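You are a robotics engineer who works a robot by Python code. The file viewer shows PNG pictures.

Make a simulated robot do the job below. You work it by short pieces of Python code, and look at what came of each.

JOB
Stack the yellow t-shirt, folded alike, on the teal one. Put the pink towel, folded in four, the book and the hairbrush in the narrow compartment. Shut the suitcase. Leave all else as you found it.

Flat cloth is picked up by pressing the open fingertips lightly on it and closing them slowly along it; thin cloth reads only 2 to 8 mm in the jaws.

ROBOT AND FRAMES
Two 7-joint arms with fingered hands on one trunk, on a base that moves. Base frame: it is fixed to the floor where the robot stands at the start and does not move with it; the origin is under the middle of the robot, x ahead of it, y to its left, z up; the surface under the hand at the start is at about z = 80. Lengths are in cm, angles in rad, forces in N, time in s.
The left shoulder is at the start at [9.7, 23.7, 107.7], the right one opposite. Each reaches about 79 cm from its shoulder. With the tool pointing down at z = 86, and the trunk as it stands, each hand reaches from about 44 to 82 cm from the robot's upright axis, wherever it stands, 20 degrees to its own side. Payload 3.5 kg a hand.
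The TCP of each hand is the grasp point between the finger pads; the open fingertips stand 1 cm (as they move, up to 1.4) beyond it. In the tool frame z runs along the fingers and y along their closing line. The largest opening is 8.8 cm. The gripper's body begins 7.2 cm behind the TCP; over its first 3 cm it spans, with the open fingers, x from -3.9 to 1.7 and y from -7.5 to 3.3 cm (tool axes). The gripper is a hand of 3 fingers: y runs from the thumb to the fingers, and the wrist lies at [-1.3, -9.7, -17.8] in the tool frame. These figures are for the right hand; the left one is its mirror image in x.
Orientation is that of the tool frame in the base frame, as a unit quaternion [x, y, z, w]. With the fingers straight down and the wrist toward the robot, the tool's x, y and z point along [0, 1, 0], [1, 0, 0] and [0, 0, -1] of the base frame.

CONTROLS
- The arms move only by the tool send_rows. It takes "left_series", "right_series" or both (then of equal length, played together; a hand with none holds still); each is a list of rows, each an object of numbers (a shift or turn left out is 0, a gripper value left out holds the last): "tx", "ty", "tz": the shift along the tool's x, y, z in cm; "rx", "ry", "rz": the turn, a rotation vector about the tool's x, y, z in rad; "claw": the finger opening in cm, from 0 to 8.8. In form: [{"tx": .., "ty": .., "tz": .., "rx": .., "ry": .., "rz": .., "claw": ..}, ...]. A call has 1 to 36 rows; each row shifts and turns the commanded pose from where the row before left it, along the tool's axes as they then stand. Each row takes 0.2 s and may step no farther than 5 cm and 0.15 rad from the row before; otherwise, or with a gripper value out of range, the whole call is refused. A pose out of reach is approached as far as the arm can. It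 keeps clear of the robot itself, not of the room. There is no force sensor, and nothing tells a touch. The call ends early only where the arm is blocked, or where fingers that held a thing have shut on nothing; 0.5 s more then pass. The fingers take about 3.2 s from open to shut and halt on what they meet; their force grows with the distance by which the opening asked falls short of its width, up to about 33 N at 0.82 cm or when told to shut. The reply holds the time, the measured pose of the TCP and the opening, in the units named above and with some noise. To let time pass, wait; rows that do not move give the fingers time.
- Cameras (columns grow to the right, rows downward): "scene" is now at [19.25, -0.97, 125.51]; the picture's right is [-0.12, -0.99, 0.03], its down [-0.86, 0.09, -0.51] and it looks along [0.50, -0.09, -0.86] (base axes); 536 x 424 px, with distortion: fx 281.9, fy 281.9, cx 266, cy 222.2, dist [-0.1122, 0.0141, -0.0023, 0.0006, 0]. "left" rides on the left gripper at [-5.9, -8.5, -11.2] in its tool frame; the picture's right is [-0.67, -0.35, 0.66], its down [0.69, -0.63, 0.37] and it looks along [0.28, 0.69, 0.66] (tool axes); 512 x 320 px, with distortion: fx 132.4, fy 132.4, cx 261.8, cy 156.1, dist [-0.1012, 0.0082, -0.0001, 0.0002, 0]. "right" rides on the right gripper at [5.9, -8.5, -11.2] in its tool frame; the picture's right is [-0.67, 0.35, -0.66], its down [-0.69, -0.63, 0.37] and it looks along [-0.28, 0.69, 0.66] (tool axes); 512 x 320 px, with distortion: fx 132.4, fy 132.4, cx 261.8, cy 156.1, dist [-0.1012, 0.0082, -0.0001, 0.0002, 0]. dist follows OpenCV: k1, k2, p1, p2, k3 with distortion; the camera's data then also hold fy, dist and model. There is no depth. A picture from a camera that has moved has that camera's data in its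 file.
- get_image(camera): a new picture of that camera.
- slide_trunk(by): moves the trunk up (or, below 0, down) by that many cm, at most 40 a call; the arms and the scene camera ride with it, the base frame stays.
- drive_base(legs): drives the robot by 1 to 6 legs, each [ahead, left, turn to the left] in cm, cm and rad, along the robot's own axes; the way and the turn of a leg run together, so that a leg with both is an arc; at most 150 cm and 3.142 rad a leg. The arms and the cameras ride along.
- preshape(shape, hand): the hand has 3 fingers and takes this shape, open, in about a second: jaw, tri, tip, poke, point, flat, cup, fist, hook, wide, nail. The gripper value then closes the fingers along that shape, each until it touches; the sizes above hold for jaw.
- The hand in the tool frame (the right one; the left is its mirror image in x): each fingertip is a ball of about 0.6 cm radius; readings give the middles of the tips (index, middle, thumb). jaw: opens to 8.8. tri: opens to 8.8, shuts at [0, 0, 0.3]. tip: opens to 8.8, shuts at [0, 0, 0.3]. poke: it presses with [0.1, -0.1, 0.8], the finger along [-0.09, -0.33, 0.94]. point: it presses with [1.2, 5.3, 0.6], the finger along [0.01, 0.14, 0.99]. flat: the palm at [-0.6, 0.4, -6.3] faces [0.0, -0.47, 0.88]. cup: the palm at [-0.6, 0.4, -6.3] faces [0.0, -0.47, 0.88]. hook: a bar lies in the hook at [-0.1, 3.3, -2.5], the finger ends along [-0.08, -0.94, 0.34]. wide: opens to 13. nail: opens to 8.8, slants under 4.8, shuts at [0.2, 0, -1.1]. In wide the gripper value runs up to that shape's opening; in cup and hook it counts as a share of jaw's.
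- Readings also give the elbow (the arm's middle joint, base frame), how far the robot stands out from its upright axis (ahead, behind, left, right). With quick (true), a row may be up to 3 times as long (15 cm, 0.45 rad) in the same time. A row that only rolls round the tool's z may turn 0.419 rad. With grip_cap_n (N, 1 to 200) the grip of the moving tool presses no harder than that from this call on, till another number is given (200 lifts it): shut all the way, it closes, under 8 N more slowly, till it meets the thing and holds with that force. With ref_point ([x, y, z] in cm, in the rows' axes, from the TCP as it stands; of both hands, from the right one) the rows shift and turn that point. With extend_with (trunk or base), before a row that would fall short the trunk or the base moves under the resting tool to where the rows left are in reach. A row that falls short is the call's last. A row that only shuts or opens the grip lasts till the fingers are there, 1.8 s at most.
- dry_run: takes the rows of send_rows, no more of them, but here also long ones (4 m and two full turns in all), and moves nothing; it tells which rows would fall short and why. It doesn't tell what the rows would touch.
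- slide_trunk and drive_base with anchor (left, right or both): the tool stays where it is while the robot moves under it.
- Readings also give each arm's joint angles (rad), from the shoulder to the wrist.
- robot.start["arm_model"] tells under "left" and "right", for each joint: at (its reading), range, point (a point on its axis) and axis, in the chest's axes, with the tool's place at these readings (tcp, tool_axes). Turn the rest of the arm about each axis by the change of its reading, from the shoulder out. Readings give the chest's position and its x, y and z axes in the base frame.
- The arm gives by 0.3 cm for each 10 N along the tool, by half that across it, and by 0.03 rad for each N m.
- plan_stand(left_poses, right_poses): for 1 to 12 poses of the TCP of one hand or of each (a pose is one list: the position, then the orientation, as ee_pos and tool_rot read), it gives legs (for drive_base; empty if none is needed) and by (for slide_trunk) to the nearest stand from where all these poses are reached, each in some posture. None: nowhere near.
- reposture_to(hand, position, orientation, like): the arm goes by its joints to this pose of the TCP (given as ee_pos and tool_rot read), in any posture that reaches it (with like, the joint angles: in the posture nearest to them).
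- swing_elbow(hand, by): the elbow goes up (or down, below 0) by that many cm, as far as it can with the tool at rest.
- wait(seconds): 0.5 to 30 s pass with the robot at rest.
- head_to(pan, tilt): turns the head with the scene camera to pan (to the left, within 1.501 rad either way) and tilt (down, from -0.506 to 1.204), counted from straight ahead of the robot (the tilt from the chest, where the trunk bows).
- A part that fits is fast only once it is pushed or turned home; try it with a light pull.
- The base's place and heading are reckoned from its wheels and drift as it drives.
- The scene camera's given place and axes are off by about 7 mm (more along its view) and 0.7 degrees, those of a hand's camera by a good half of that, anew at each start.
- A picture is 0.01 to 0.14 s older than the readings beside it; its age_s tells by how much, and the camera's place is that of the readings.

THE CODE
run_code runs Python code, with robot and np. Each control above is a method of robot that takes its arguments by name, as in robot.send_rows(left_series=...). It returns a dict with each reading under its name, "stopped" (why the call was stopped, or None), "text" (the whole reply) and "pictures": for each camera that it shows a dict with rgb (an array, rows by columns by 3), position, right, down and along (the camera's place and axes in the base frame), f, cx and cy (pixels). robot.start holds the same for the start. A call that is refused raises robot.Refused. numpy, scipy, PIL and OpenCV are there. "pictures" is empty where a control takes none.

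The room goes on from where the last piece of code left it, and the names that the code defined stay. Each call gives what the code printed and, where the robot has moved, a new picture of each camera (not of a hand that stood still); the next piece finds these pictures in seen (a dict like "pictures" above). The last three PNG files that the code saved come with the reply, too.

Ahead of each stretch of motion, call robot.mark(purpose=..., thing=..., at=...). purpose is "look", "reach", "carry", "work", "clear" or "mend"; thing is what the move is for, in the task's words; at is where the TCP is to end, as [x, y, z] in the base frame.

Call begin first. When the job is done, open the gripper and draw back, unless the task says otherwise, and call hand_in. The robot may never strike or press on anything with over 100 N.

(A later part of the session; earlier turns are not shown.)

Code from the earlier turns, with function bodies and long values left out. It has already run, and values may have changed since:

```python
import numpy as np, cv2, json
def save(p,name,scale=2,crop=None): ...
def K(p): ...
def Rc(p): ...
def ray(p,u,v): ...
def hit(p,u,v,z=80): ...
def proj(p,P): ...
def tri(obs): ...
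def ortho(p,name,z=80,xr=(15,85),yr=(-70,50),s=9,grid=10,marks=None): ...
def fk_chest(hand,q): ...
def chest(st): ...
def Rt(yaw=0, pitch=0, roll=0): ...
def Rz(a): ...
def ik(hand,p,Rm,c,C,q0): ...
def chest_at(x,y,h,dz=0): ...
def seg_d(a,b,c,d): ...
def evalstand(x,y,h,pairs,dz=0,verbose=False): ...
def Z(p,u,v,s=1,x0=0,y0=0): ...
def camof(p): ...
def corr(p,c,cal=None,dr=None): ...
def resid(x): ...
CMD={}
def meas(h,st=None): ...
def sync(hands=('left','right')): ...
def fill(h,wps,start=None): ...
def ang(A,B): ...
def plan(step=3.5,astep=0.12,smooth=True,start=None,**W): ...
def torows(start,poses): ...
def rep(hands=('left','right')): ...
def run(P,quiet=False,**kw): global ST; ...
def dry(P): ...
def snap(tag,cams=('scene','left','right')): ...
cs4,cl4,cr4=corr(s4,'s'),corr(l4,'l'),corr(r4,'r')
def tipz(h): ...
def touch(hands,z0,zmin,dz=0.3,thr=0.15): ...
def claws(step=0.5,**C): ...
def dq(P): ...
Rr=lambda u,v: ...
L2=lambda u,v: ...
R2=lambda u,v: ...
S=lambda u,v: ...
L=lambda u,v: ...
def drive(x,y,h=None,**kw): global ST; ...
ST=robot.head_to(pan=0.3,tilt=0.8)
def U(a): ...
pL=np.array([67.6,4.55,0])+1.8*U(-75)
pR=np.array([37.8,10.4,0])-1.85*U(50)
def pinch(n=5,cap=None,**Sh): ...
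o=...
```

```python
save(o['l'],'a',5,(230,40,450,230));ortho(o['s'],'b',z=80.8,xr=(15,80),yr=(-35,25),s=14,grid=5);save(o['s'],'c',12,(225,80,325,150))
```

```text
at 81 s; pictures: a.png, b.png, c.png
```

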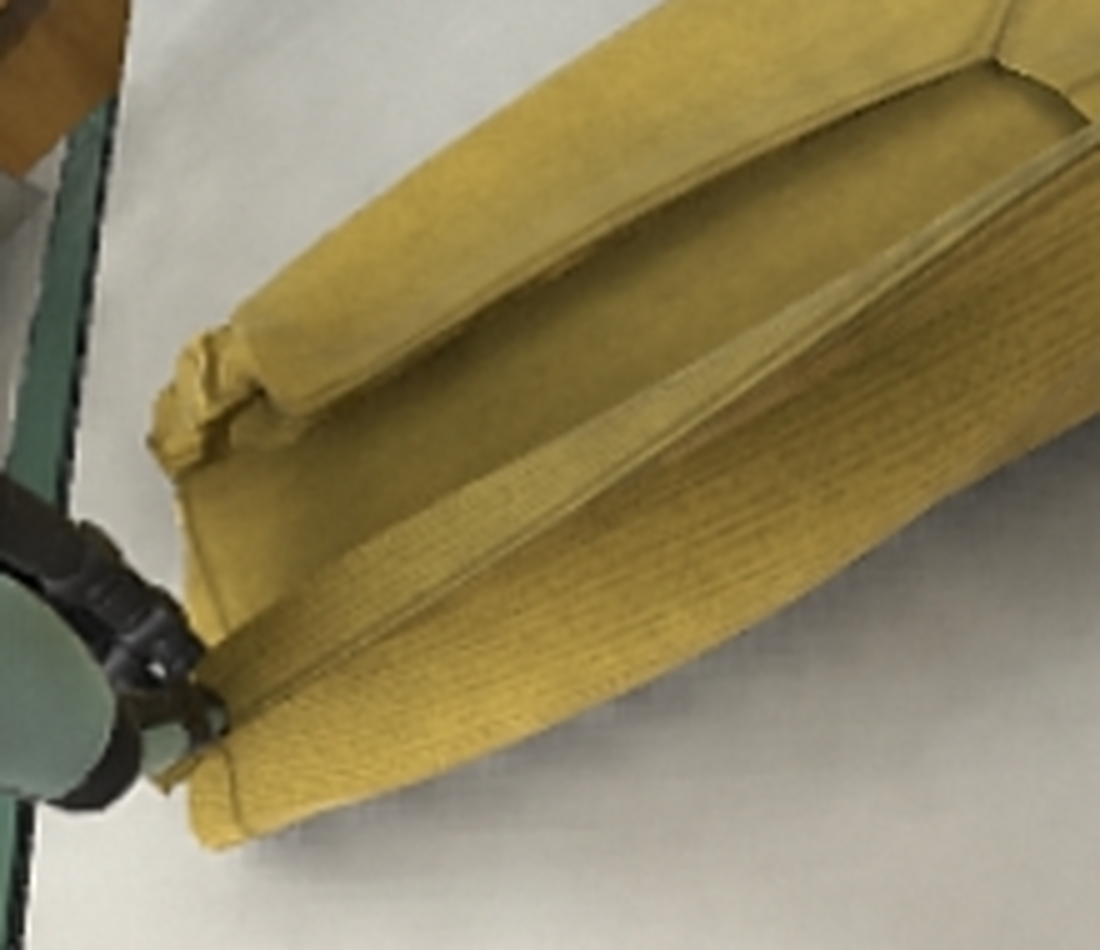

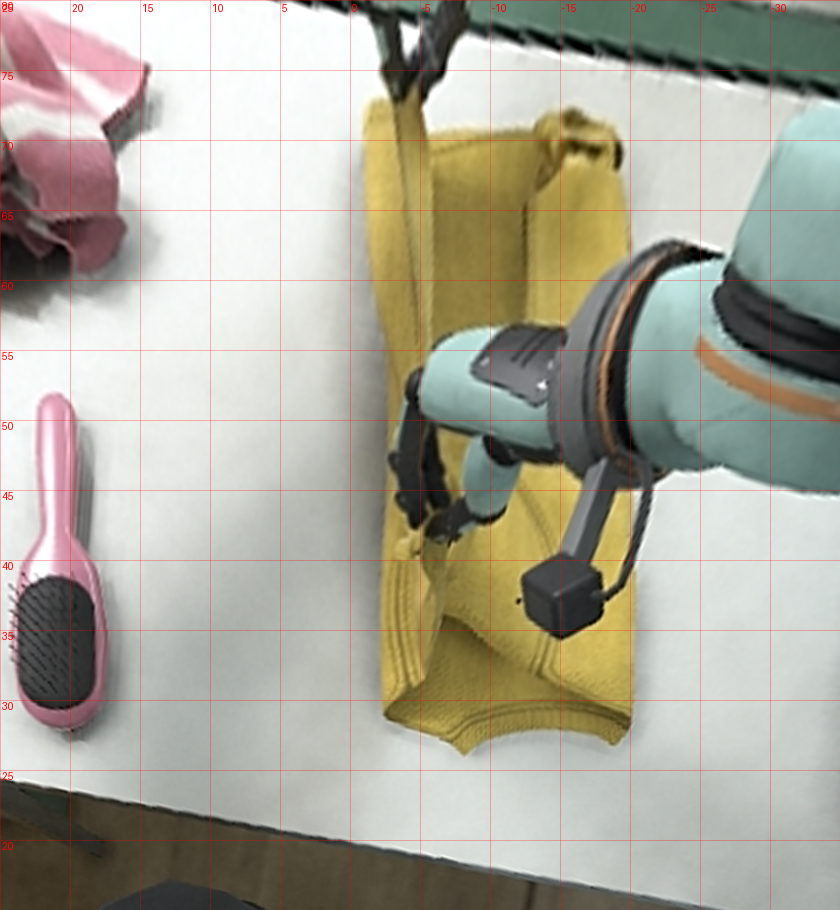

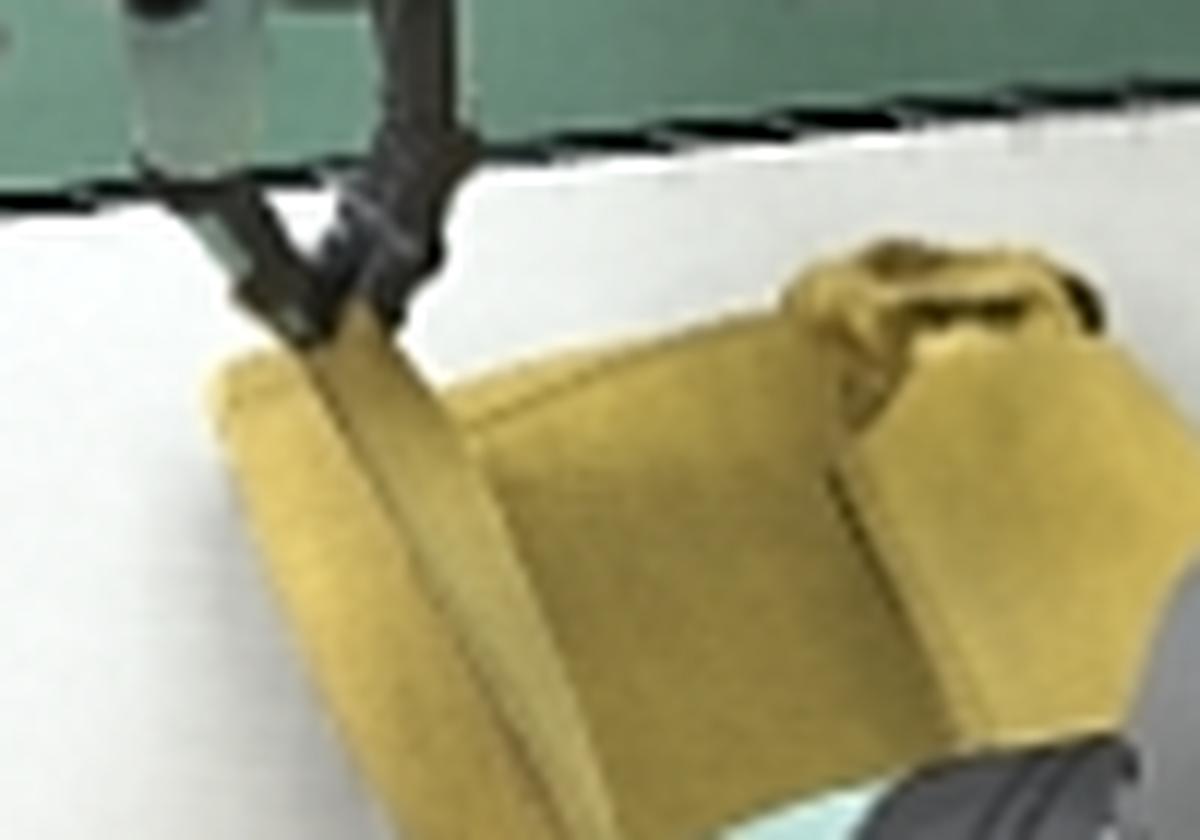

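```python
run(plan(step=1.8,left=[([68,-5.6,84.6],Rt(-68,-5)),([68,-7.8,82.8],Rt(-64,-10))],right=[([36.3,-9.5,88.8],Rt(35,5)),([36.5,-13,84],Rt(30,10))]))
o=snap('24');save(o['s'],'a',3,(160,60,480,300));ortho(o['s'],'b',z=81.3,xr=(15,80),yr=(-35,25),s=14,grid=5);save(o['r'],'c',3,(60,60,400,320))
```

```text
left [68.17 -7.99 82.82] dev [ 0.17 -0.19  0.02] ang 0.005 open 0.46 elbow [43.3, 16.1, 105.1]
right [ 36.39 -13.01  83.93] dev [-0.11 -0.01 -0.07] ang 0.006 open 0.61 elbow [8.1, -37.5, 114.9]
at 84 s; pictures: scene, right, left, a.png, b.png, c.png
```

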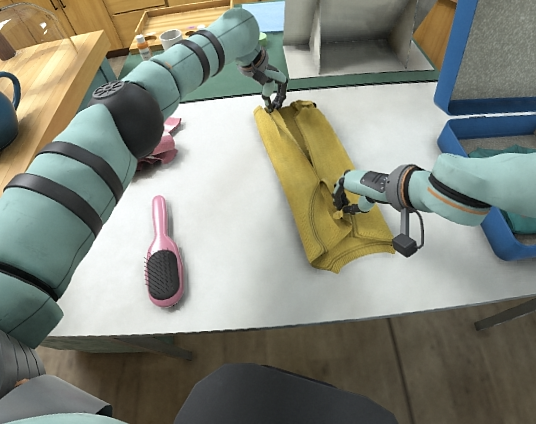

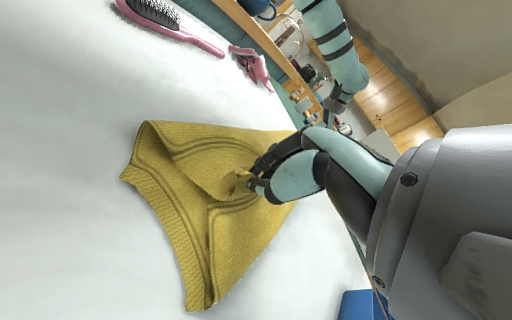

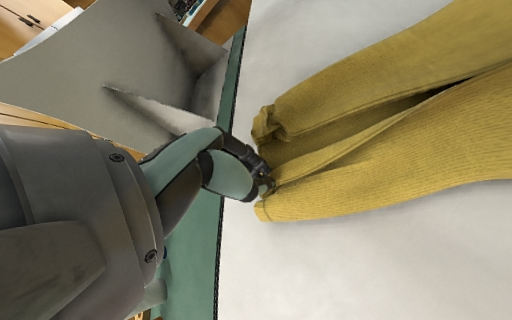

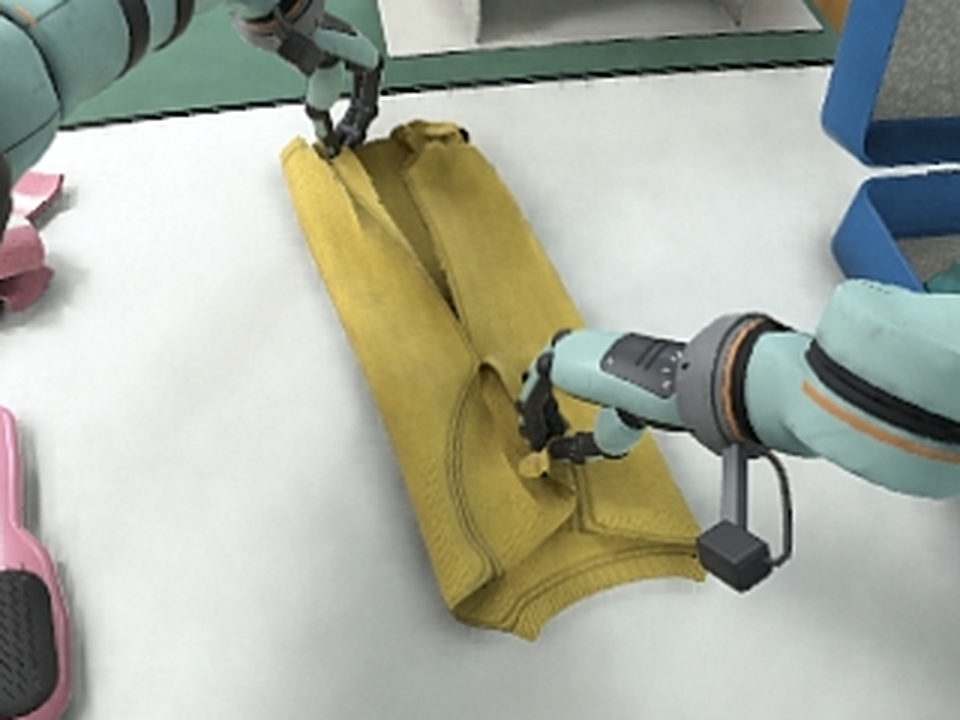

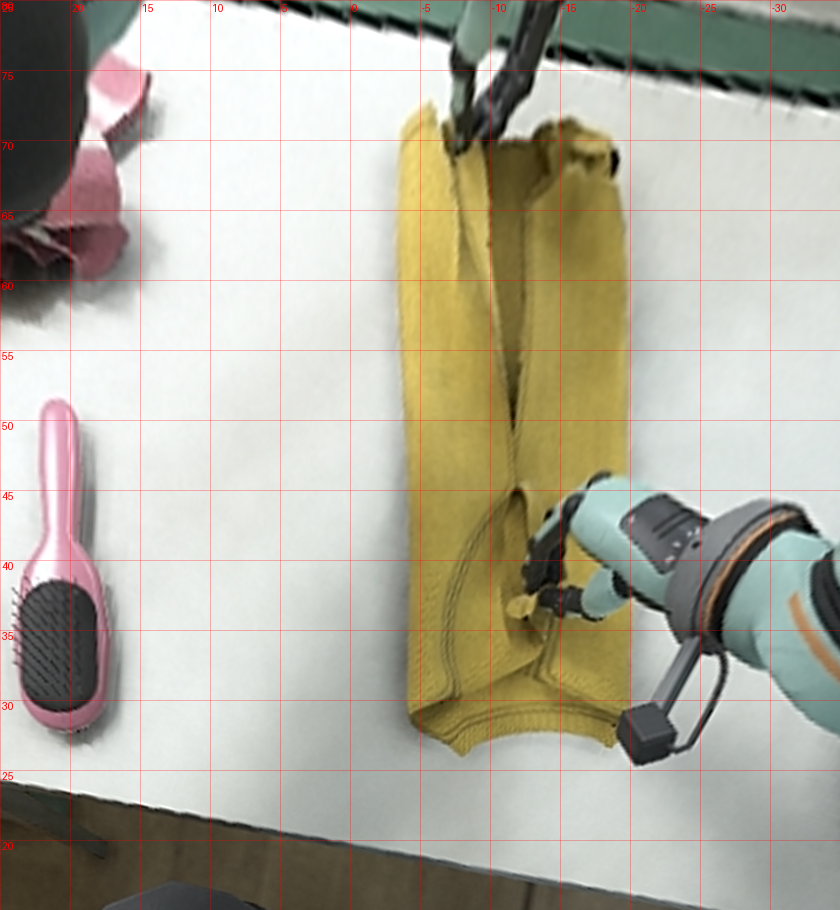

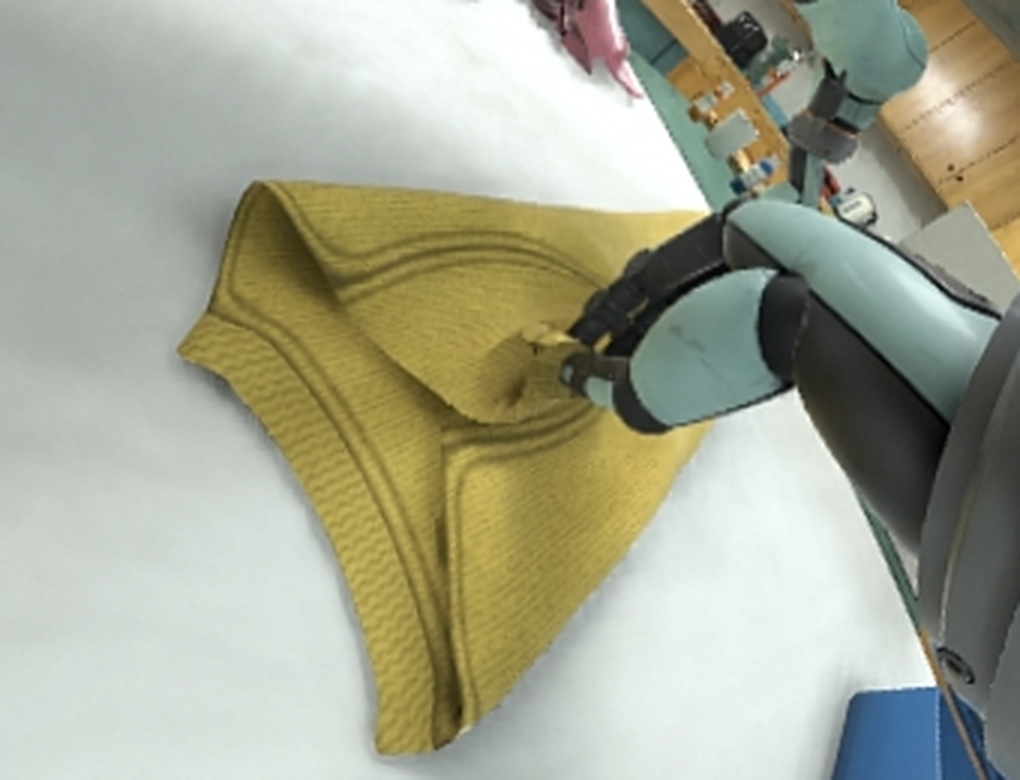

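```python
run(plan(step=1.2,left=[([68,-8.0,82.4],)],right=[([37,-15.6,83.3],Rt(30,18))]),quiet=True)
robot.mark(purpose="clear",thing="yellow t-shirt",at=[36,-25,93])
run(claws(step=1,left=2.4,right=2.8),quiet=True)
P=plan(step=[1.5,3],left=[([68,-9,86],Rt(-60,-5)),([58,4,97],Rt(-35))],right=[([37,-17.5,86.5],),([33,-28,96],Rt(0))])
print(dq(P));run(P)
o=snap('25');save(o['s'],'a',4,(200,80,440,290));ortho(o['s'],'b',z=81.3,xr=(15,80),yr=(-35,25),s=14,grid=5);save(o['r'],'c',3,(20,20,360,280))
```

```text
every row is in reach
left [57.92  4.06 97.02] dev [-0.08  0.06  0.02] ang 0.006 open 2.4 elbow [42.1, 38.5, 116.6]
right [ 32.8  -27.94  96.06] dev [-0.2   0.06  0.06] ang 0.003 open 2.66 elbow [-2.5, -38.8, 123.9]
at 90 s; pictures: scene, right, left, a.png, b.png, c.png
```

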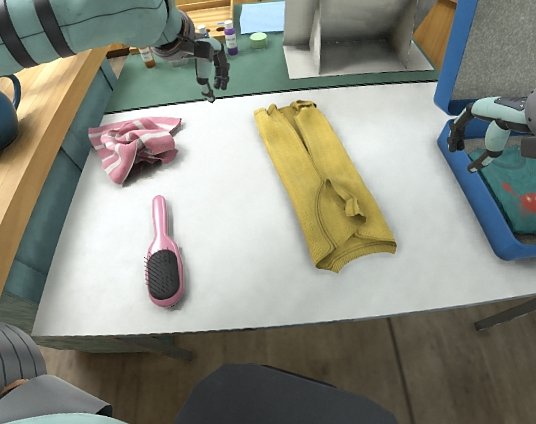

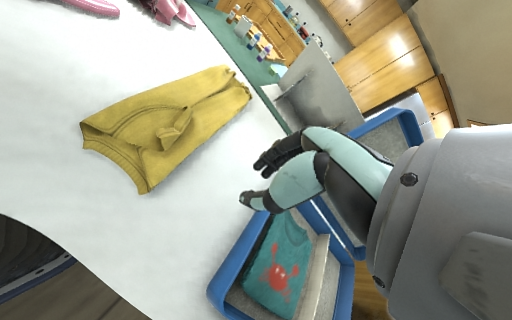

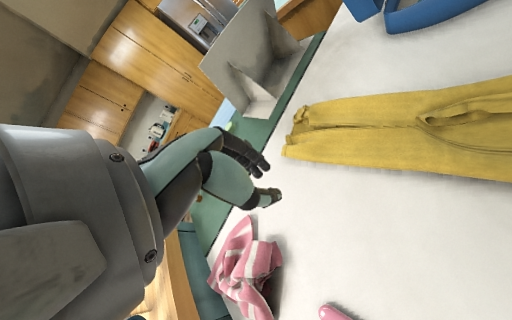

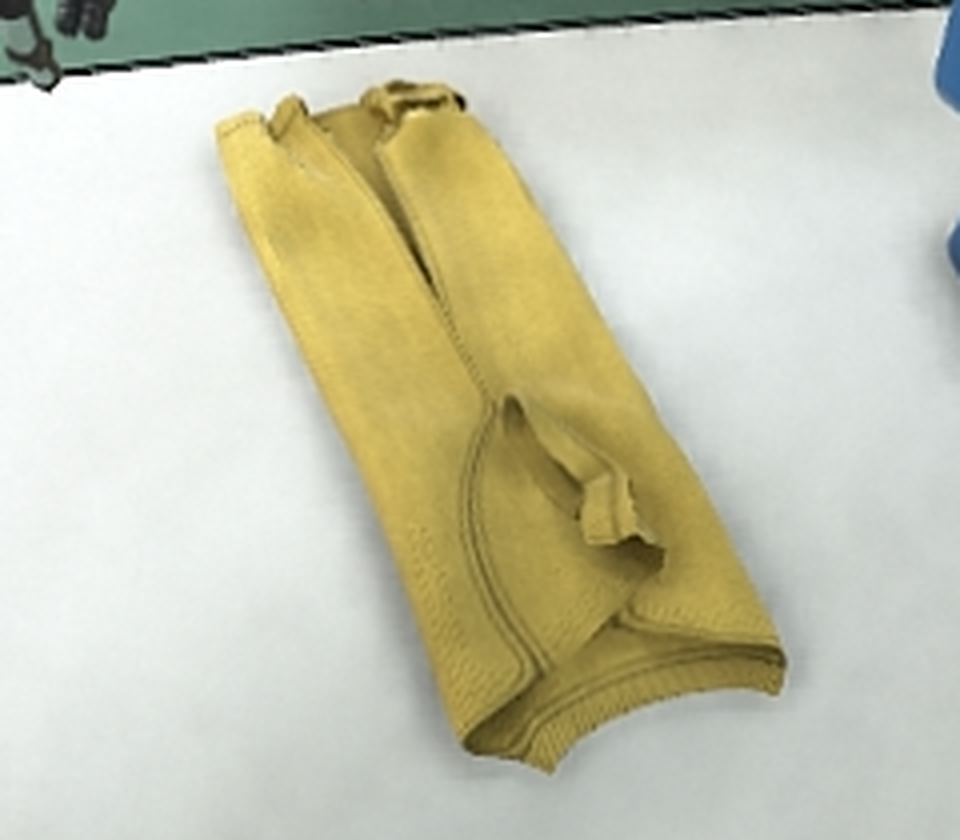

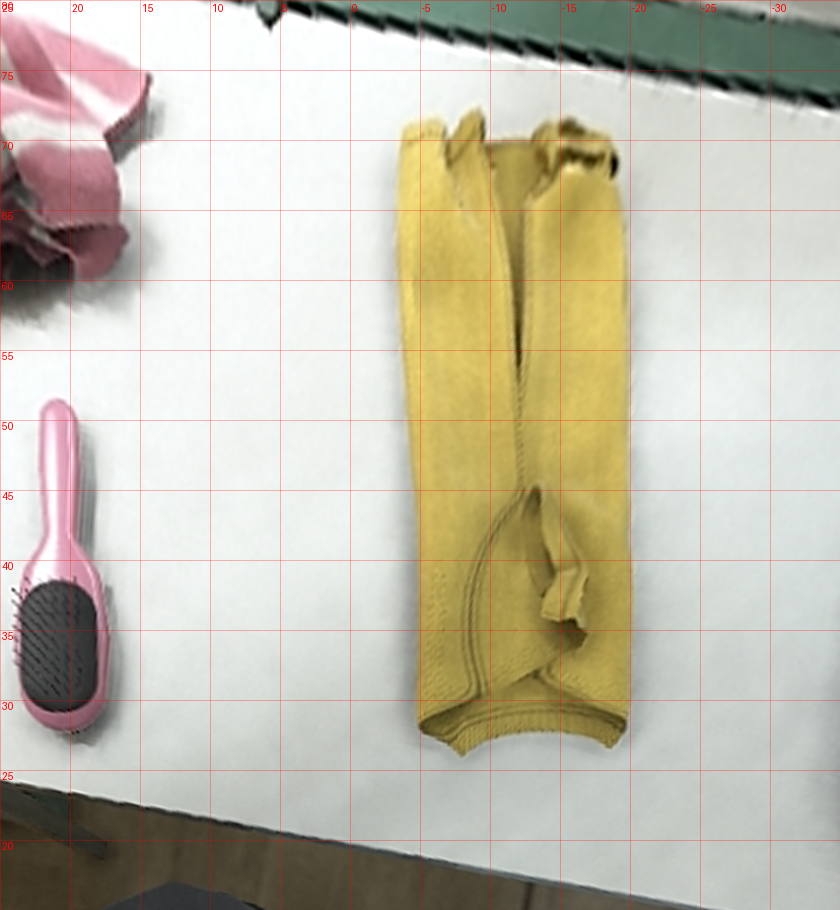

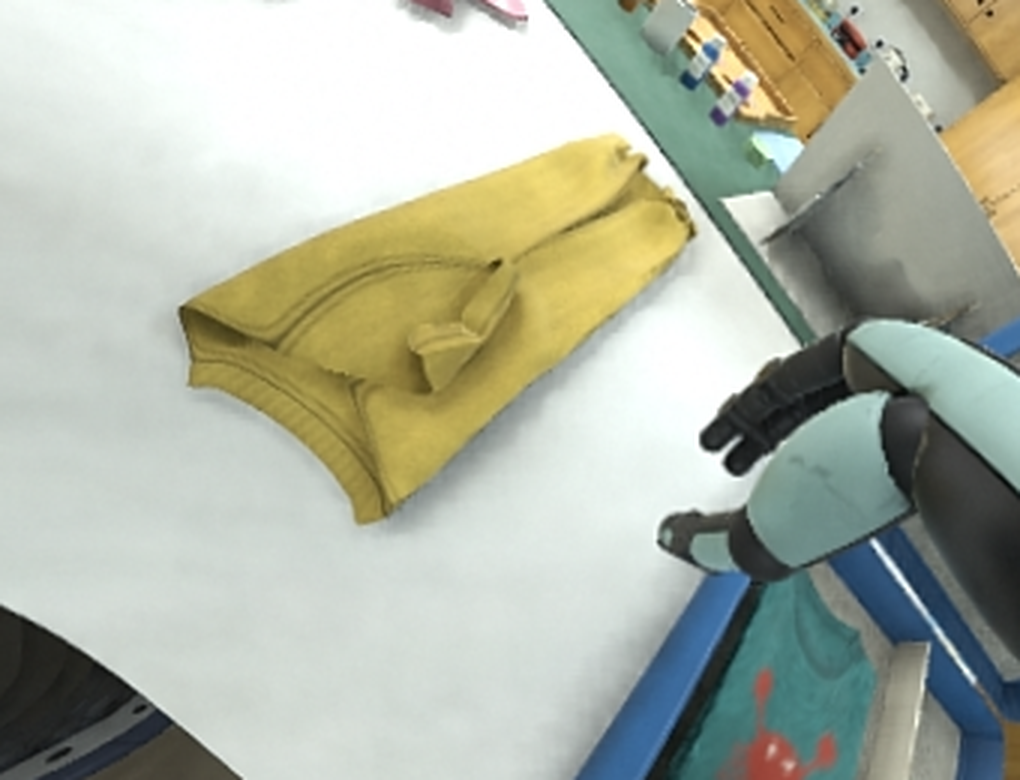

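```python
robot.mark(purpose="reach",thing="yellow t-shirt",at=[29.2,-17.9,81])
drive(-14,-12.5,0.02)
ST=robot.head_to(pan=0,tilt=0.8)
o=snap('26');ortho(o['s'],'b',z=81.3,xr=(15,80),yr=(-40,20),s=14,grid=5)
P=plan(step=3.5,left=[([33,-3,91],Rt(-22),3.5),([29.4,-6.8,85],Rt(-25))],right=[([33,-21,91],Rt(22),3.5),([29.2,-17.9,85],Rt(25))]);print(dq(P));print(ST['right_joint angles'],ST['left_joint angles'])
```

```text
None [-14.29, -12.77, 0.009]
every row is in reach
[2.286, 1.278, -2.012, 2.042, -1.857, 0.75, -2.55] [1.798, 1.429, -1.428, 1.894, 1.655, -1.239, 1.265]
at 93 s; pictures: scene, right, left, b.png
```

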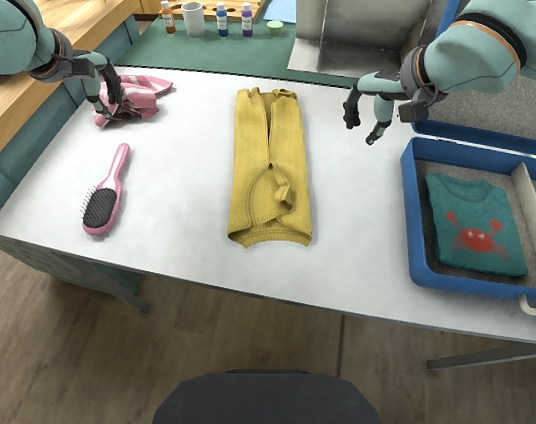

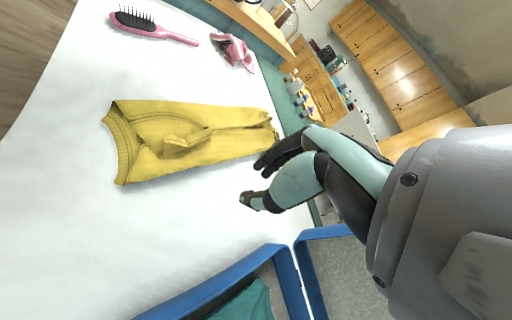

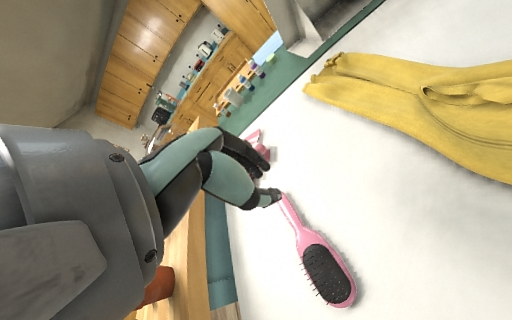

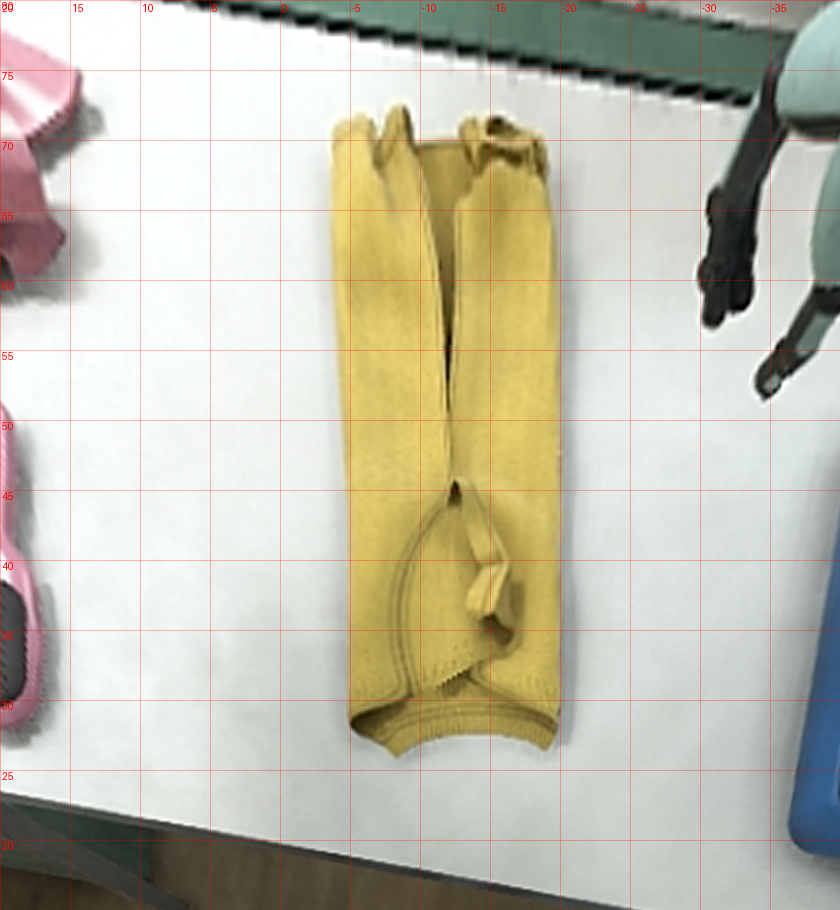

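```python
ortho(o['s'],'a',z=83.5,xr=(10,55),yr=(-75,-30),s=20,grid=5);ortho(cs4,'b',z=83.5,xr=(10,55),yr=(-75,-30),s=20,grid=5)
for yw,pe in ((25,-20),(25,0),(15,-20)):
    P=plan(step=4,smooth=False,left=[([33,-3,91],Rt(-22),3.5),([29.4,-6.8,81],Rt(-25)),([33,-6.8,90],),([48,-6.4,97],),([60,-6,92],),([65.8,-5.8,85],Rt(-yw,pe))],right=[([33,-21,91],Rt(22),3.5),([29.2,-17.9,81],Rt(25)),([33,-17.9,90],),([48,-17.5,97],),([60,-17.1,92],),([65.8,-16.9,85],Rt(yw,pe))]);print(len(P['left']),dq(P))
```

```text
24 left hand would fall short: row 22, 23, 24 (row 22: the arm is stretched; short by 1.6 cm and 0.07 rad; no clear posture reaches the last pose from here; it does with the base 10.0 cm ahead and 0.0 to the left and the trunk moved by -15.0; with extend_with the
24 left hand would fall short: row 23, 24 (row 23: the arm is stretched; short by 3.1 cm and 0.0 rad; the last pose is in reach with the trunk moved by -10.0 cm; with extend_with the robot looks for a place from which the rows are in reach)
right hand would fall 
25 left hand would fall short: row 22, 23, 24, 25 (row 22: the arm is stretched; short by 0.9 cm and 0.035 rad; no clear posture reaches the last pose from here; it does with the base 10.0 cm ahead and 0.0 to the left and the trunk moved by -15.0; with extend_wit
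at 93 s; pictures: scene, a.png, b.png
```

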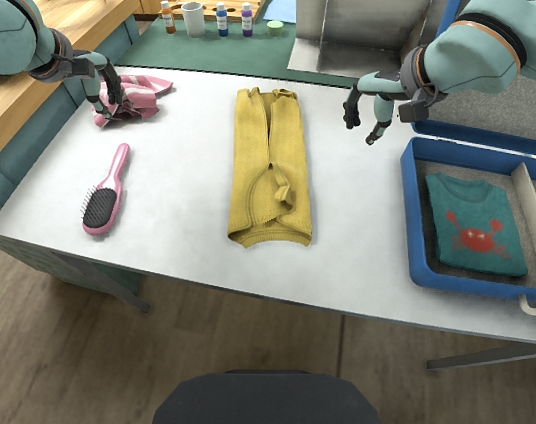

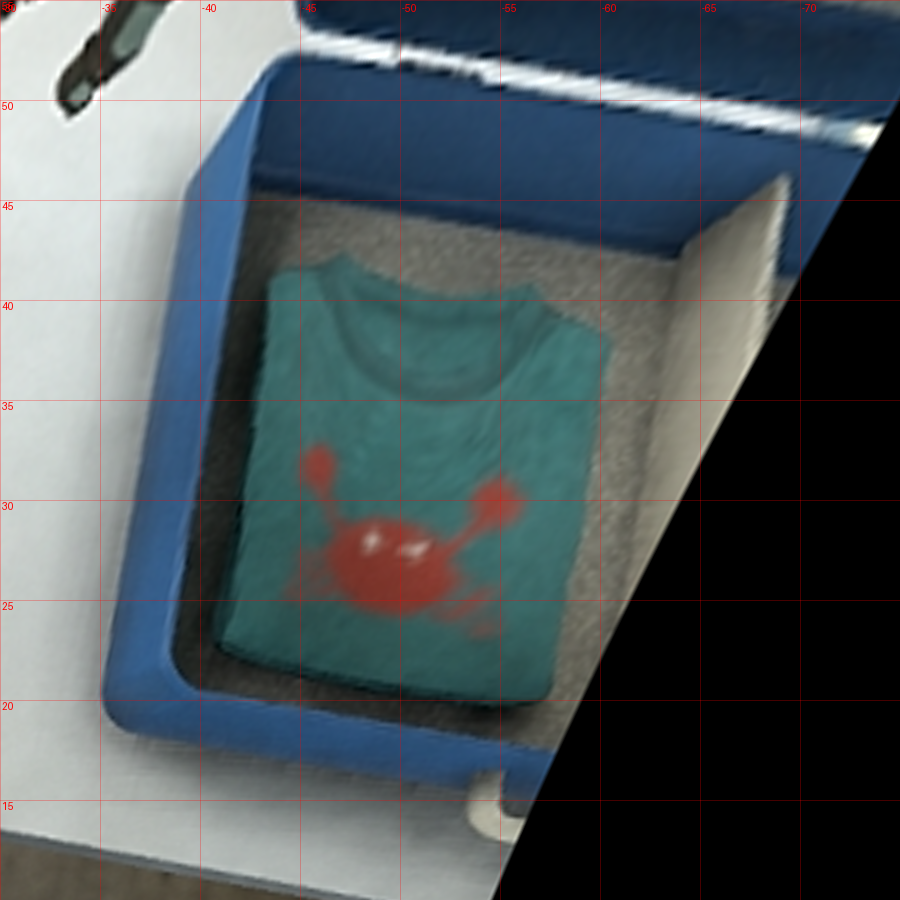

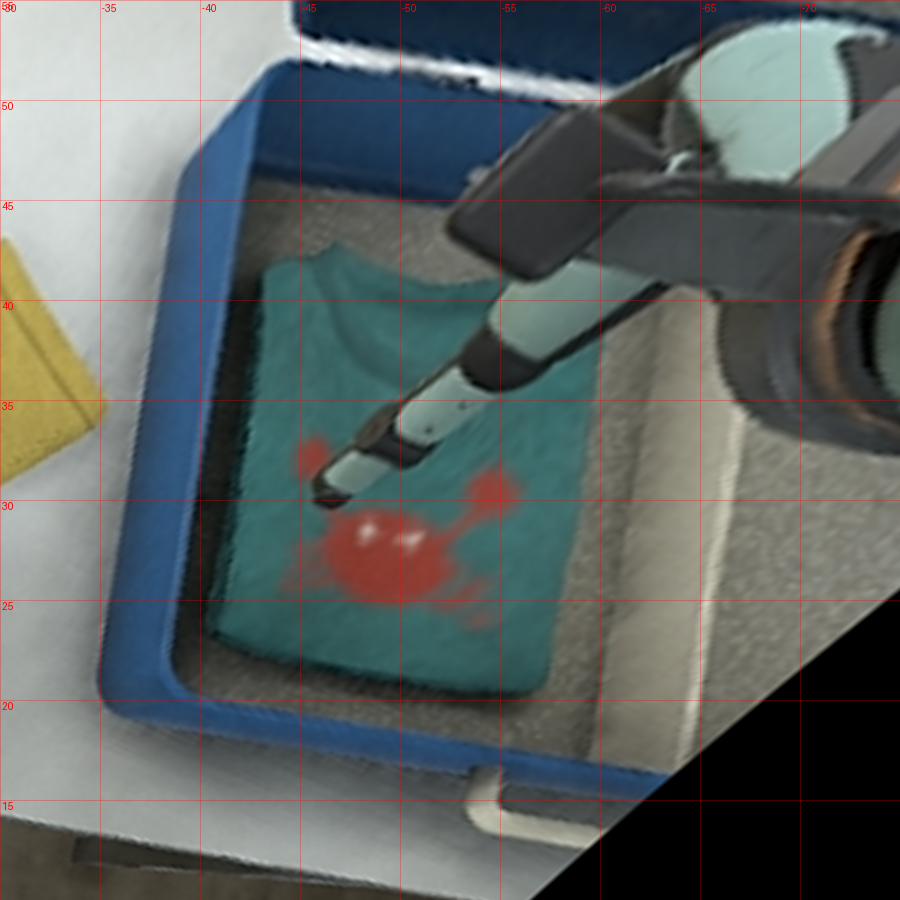

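```python
P=plan(step=[3.5,2],left=[([33,-3,91],Rt(-18),3.3),([29.2,-6.8,84.8],Rt(-20))],right=[([33,-21,91],Rt(18),3.3),([29.0,-18.0,84.8],Rt(20))]);print(dq(P));run(P)
o=snap('27');save(o['s'],'a',4,(160,130,400,300));save(o['l'],'b',5,(190,90,400,270));save(o['r'],'c',5,(120,90,330,270))
```

```text
every row is in reach
left [29.31 -6.99 84.63] dev [ 0.11 -0.19 -0.17] ang 0.003 open 3.26 elbow [22.5, 25.0, 110.6]
right [ 29.12 -18.13  84.76] dev [ 0.12 -0.13 -0.04] ang 0.009 open 3.16 elbow [22.7, -45.9, 119.6]
at 97 s; pictures: scene, right, left, a.png, b.png, c.png
```

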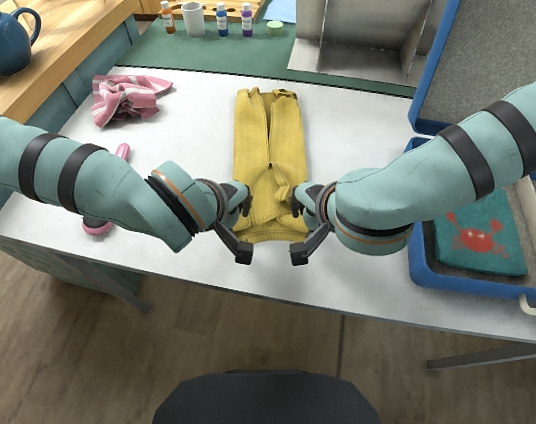

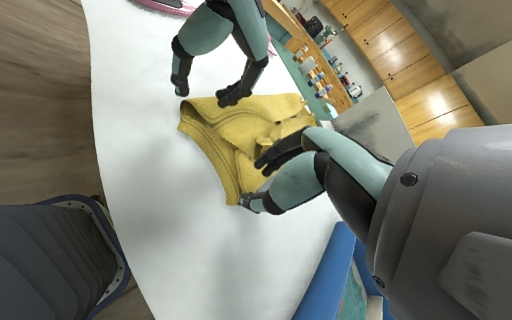

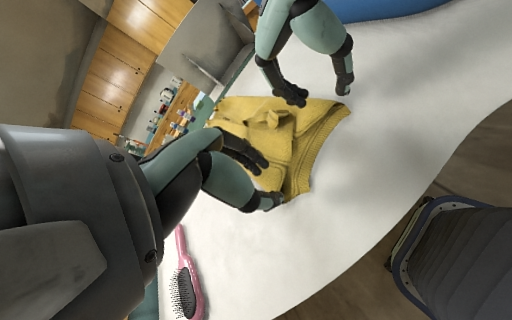

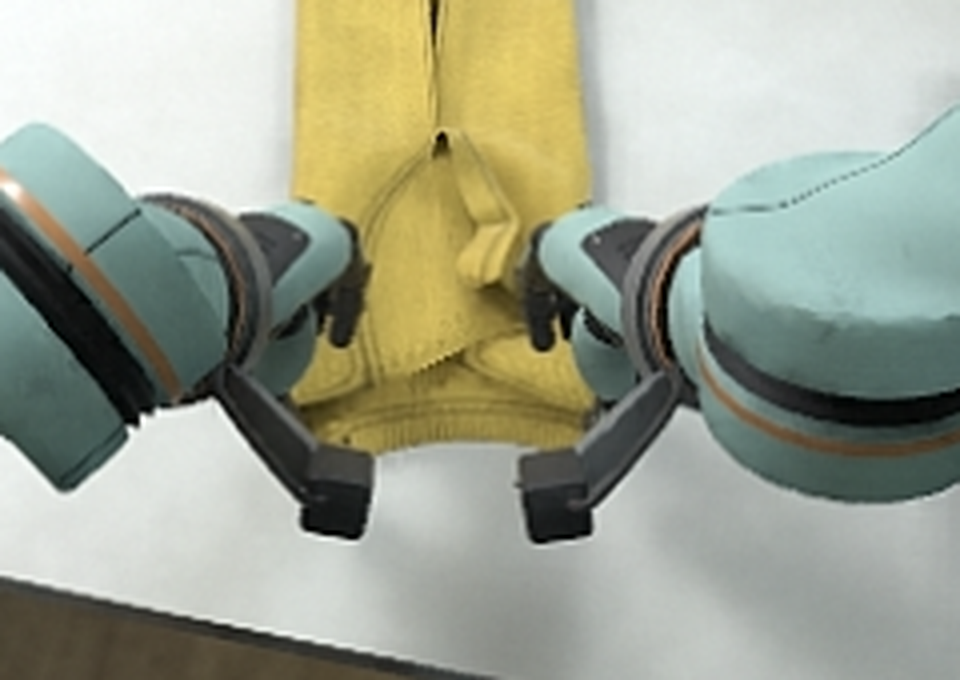

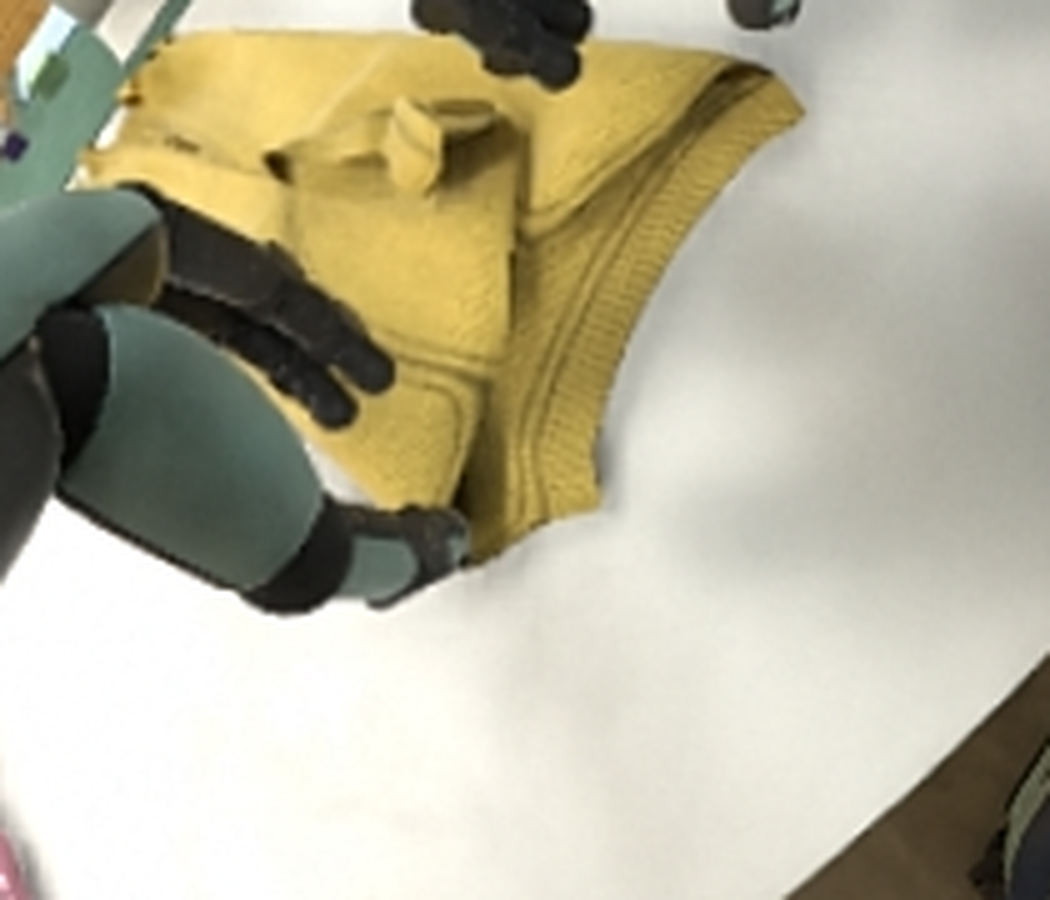

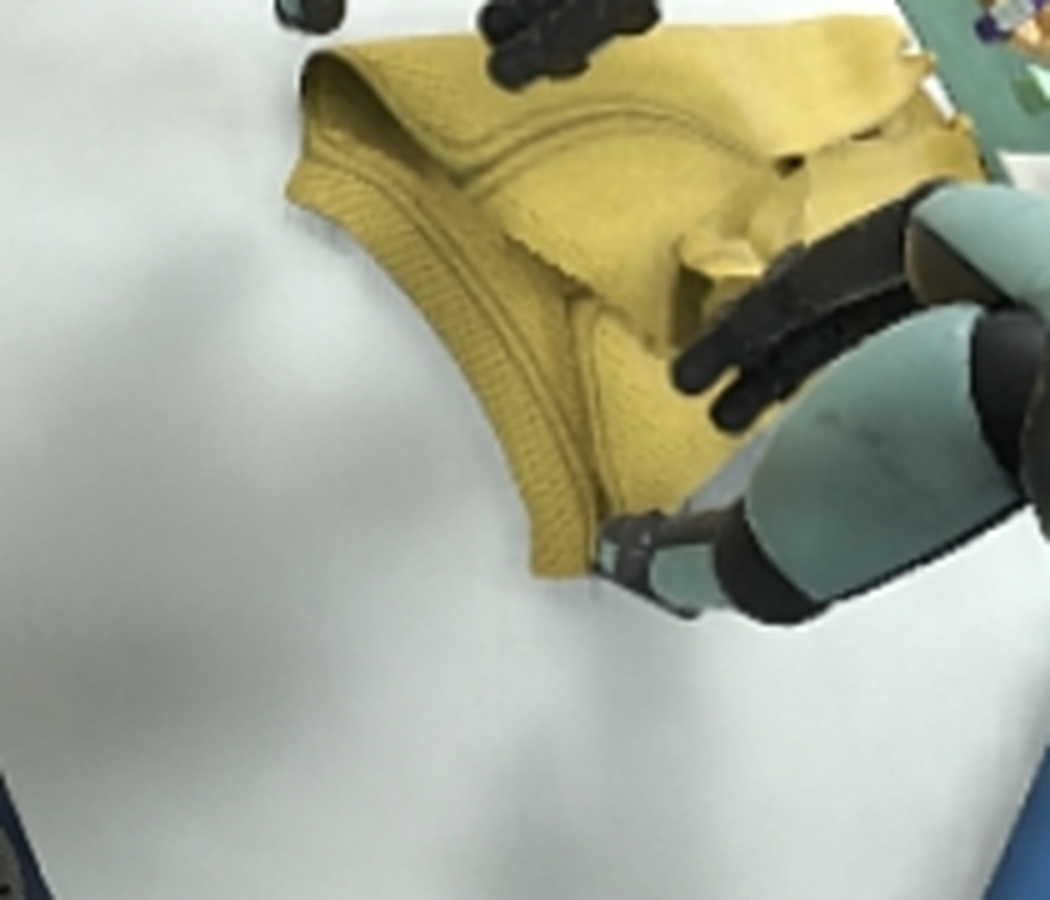

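```python
L=lambda u,v:Z(o['l'],u,v,5,190,90);Rr=lambda u,v:Z(o['r'],u,v,5,120,90)
for n,ob in dict(colL=[L(602,508),Rr(286,195)],colR=[L(806,113),Rr(533,575)],seamL=[L(497,362),Rr(465,188)],seamR=[L(520,235),Rr(572,297)],pit=[L(275,158),Rr(790,162)]).items():
    X,e=tri(ob);print(n,np.round(X,1),e)
def tips(h,p=None,Rm=None):
    p=CMD[h][0] if p is None else np.array(p);Rm=CMD[h][1] if Rm is None else Rm
    return [p+Rm@np.array(t) for t in ST[h+'_fingertips']]
mk=tips('left')+tips('right')
ortho(o['l'],'a',z=80.6,xr=(22,40),yr=(-24,0),s=40,grid=2,marks=mk);ortho(o['r'],'b',z=80.6,xr=(22,40),yr=(-24,0),s=40,grid=2,marks=mk)
```

```text
colL [25.8 -8.5 81.1] [0.4, 0.4]
colR [ 26.2 -18.9  81.3] [0.0, 0.0]
seamL [ 29.1 -10.1  82.8] [0.2, 0.2]
seamR [ 31.1 -13.5  82.1] [1.2, 1.2]
pit [ 41.  -12.7  84.4] [0.7, 0.7]
at 97 s; pictures: a.png, b.png
```

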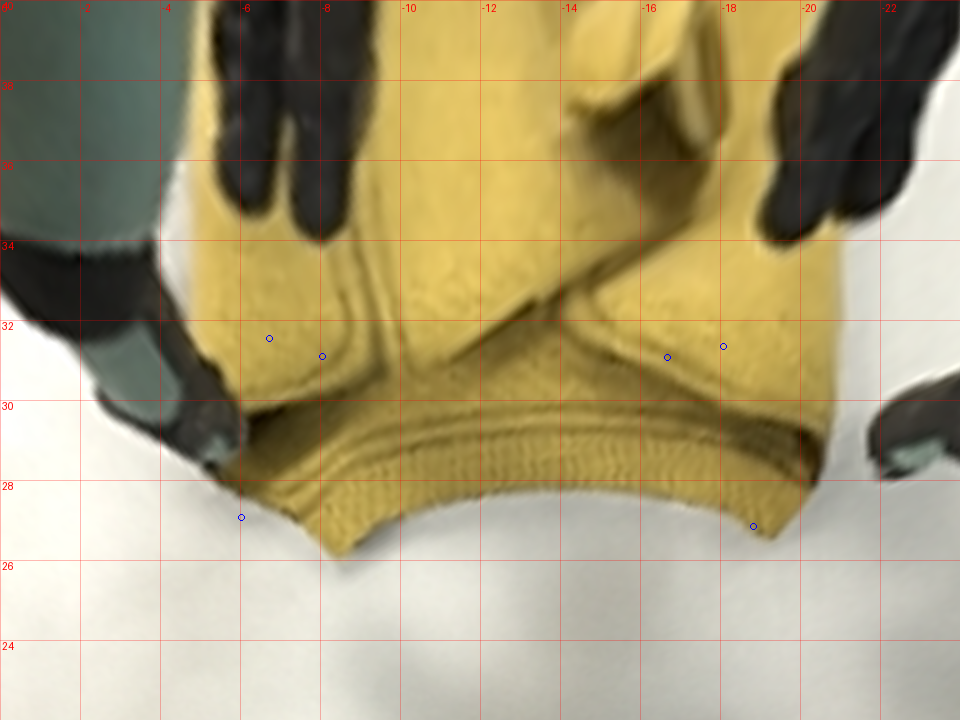

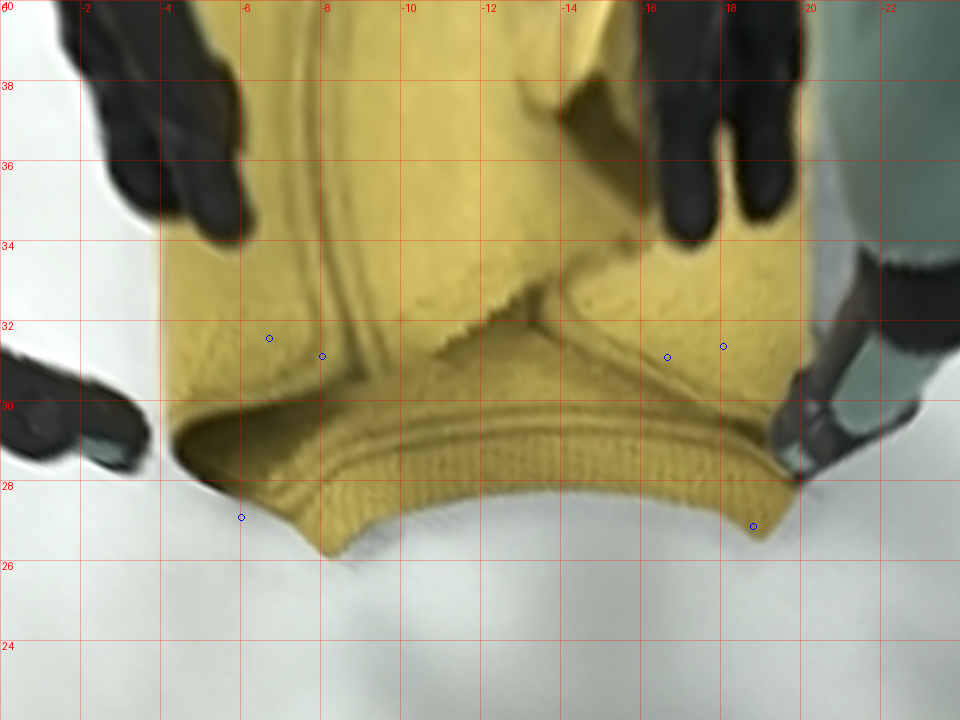

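```python
run(plan(step=[1.5,0.8],left=[([29.1,-6.7,82.4],Rt(-20,5)),([29.1,-6.7,81.05],)],right=[([28.1,-17.8,82.6],Rt(18,4),4.4),([28.1,-17.8,80.9],)]))
o=snap('28',('left','right'));save(o['l'],'b',5,(190,90,400,270));save(o['r'],'c',5,(120,90,330,270))
```

```text
left [29.2  -6.85 82.08] dev [ 0.1  -0.15  1.03] ang 0.003 open 3.26 elbow [22.4, 25.3, 107.6]
right [ 28.45 -18.02  83.45] dev [ 0.35 -0.22  2.55] ang 0.036 open 4.26 elbow [23.1, -42.4, 121.5]
at 98 s; pictures: scene, right, left, b.png, c.png
```

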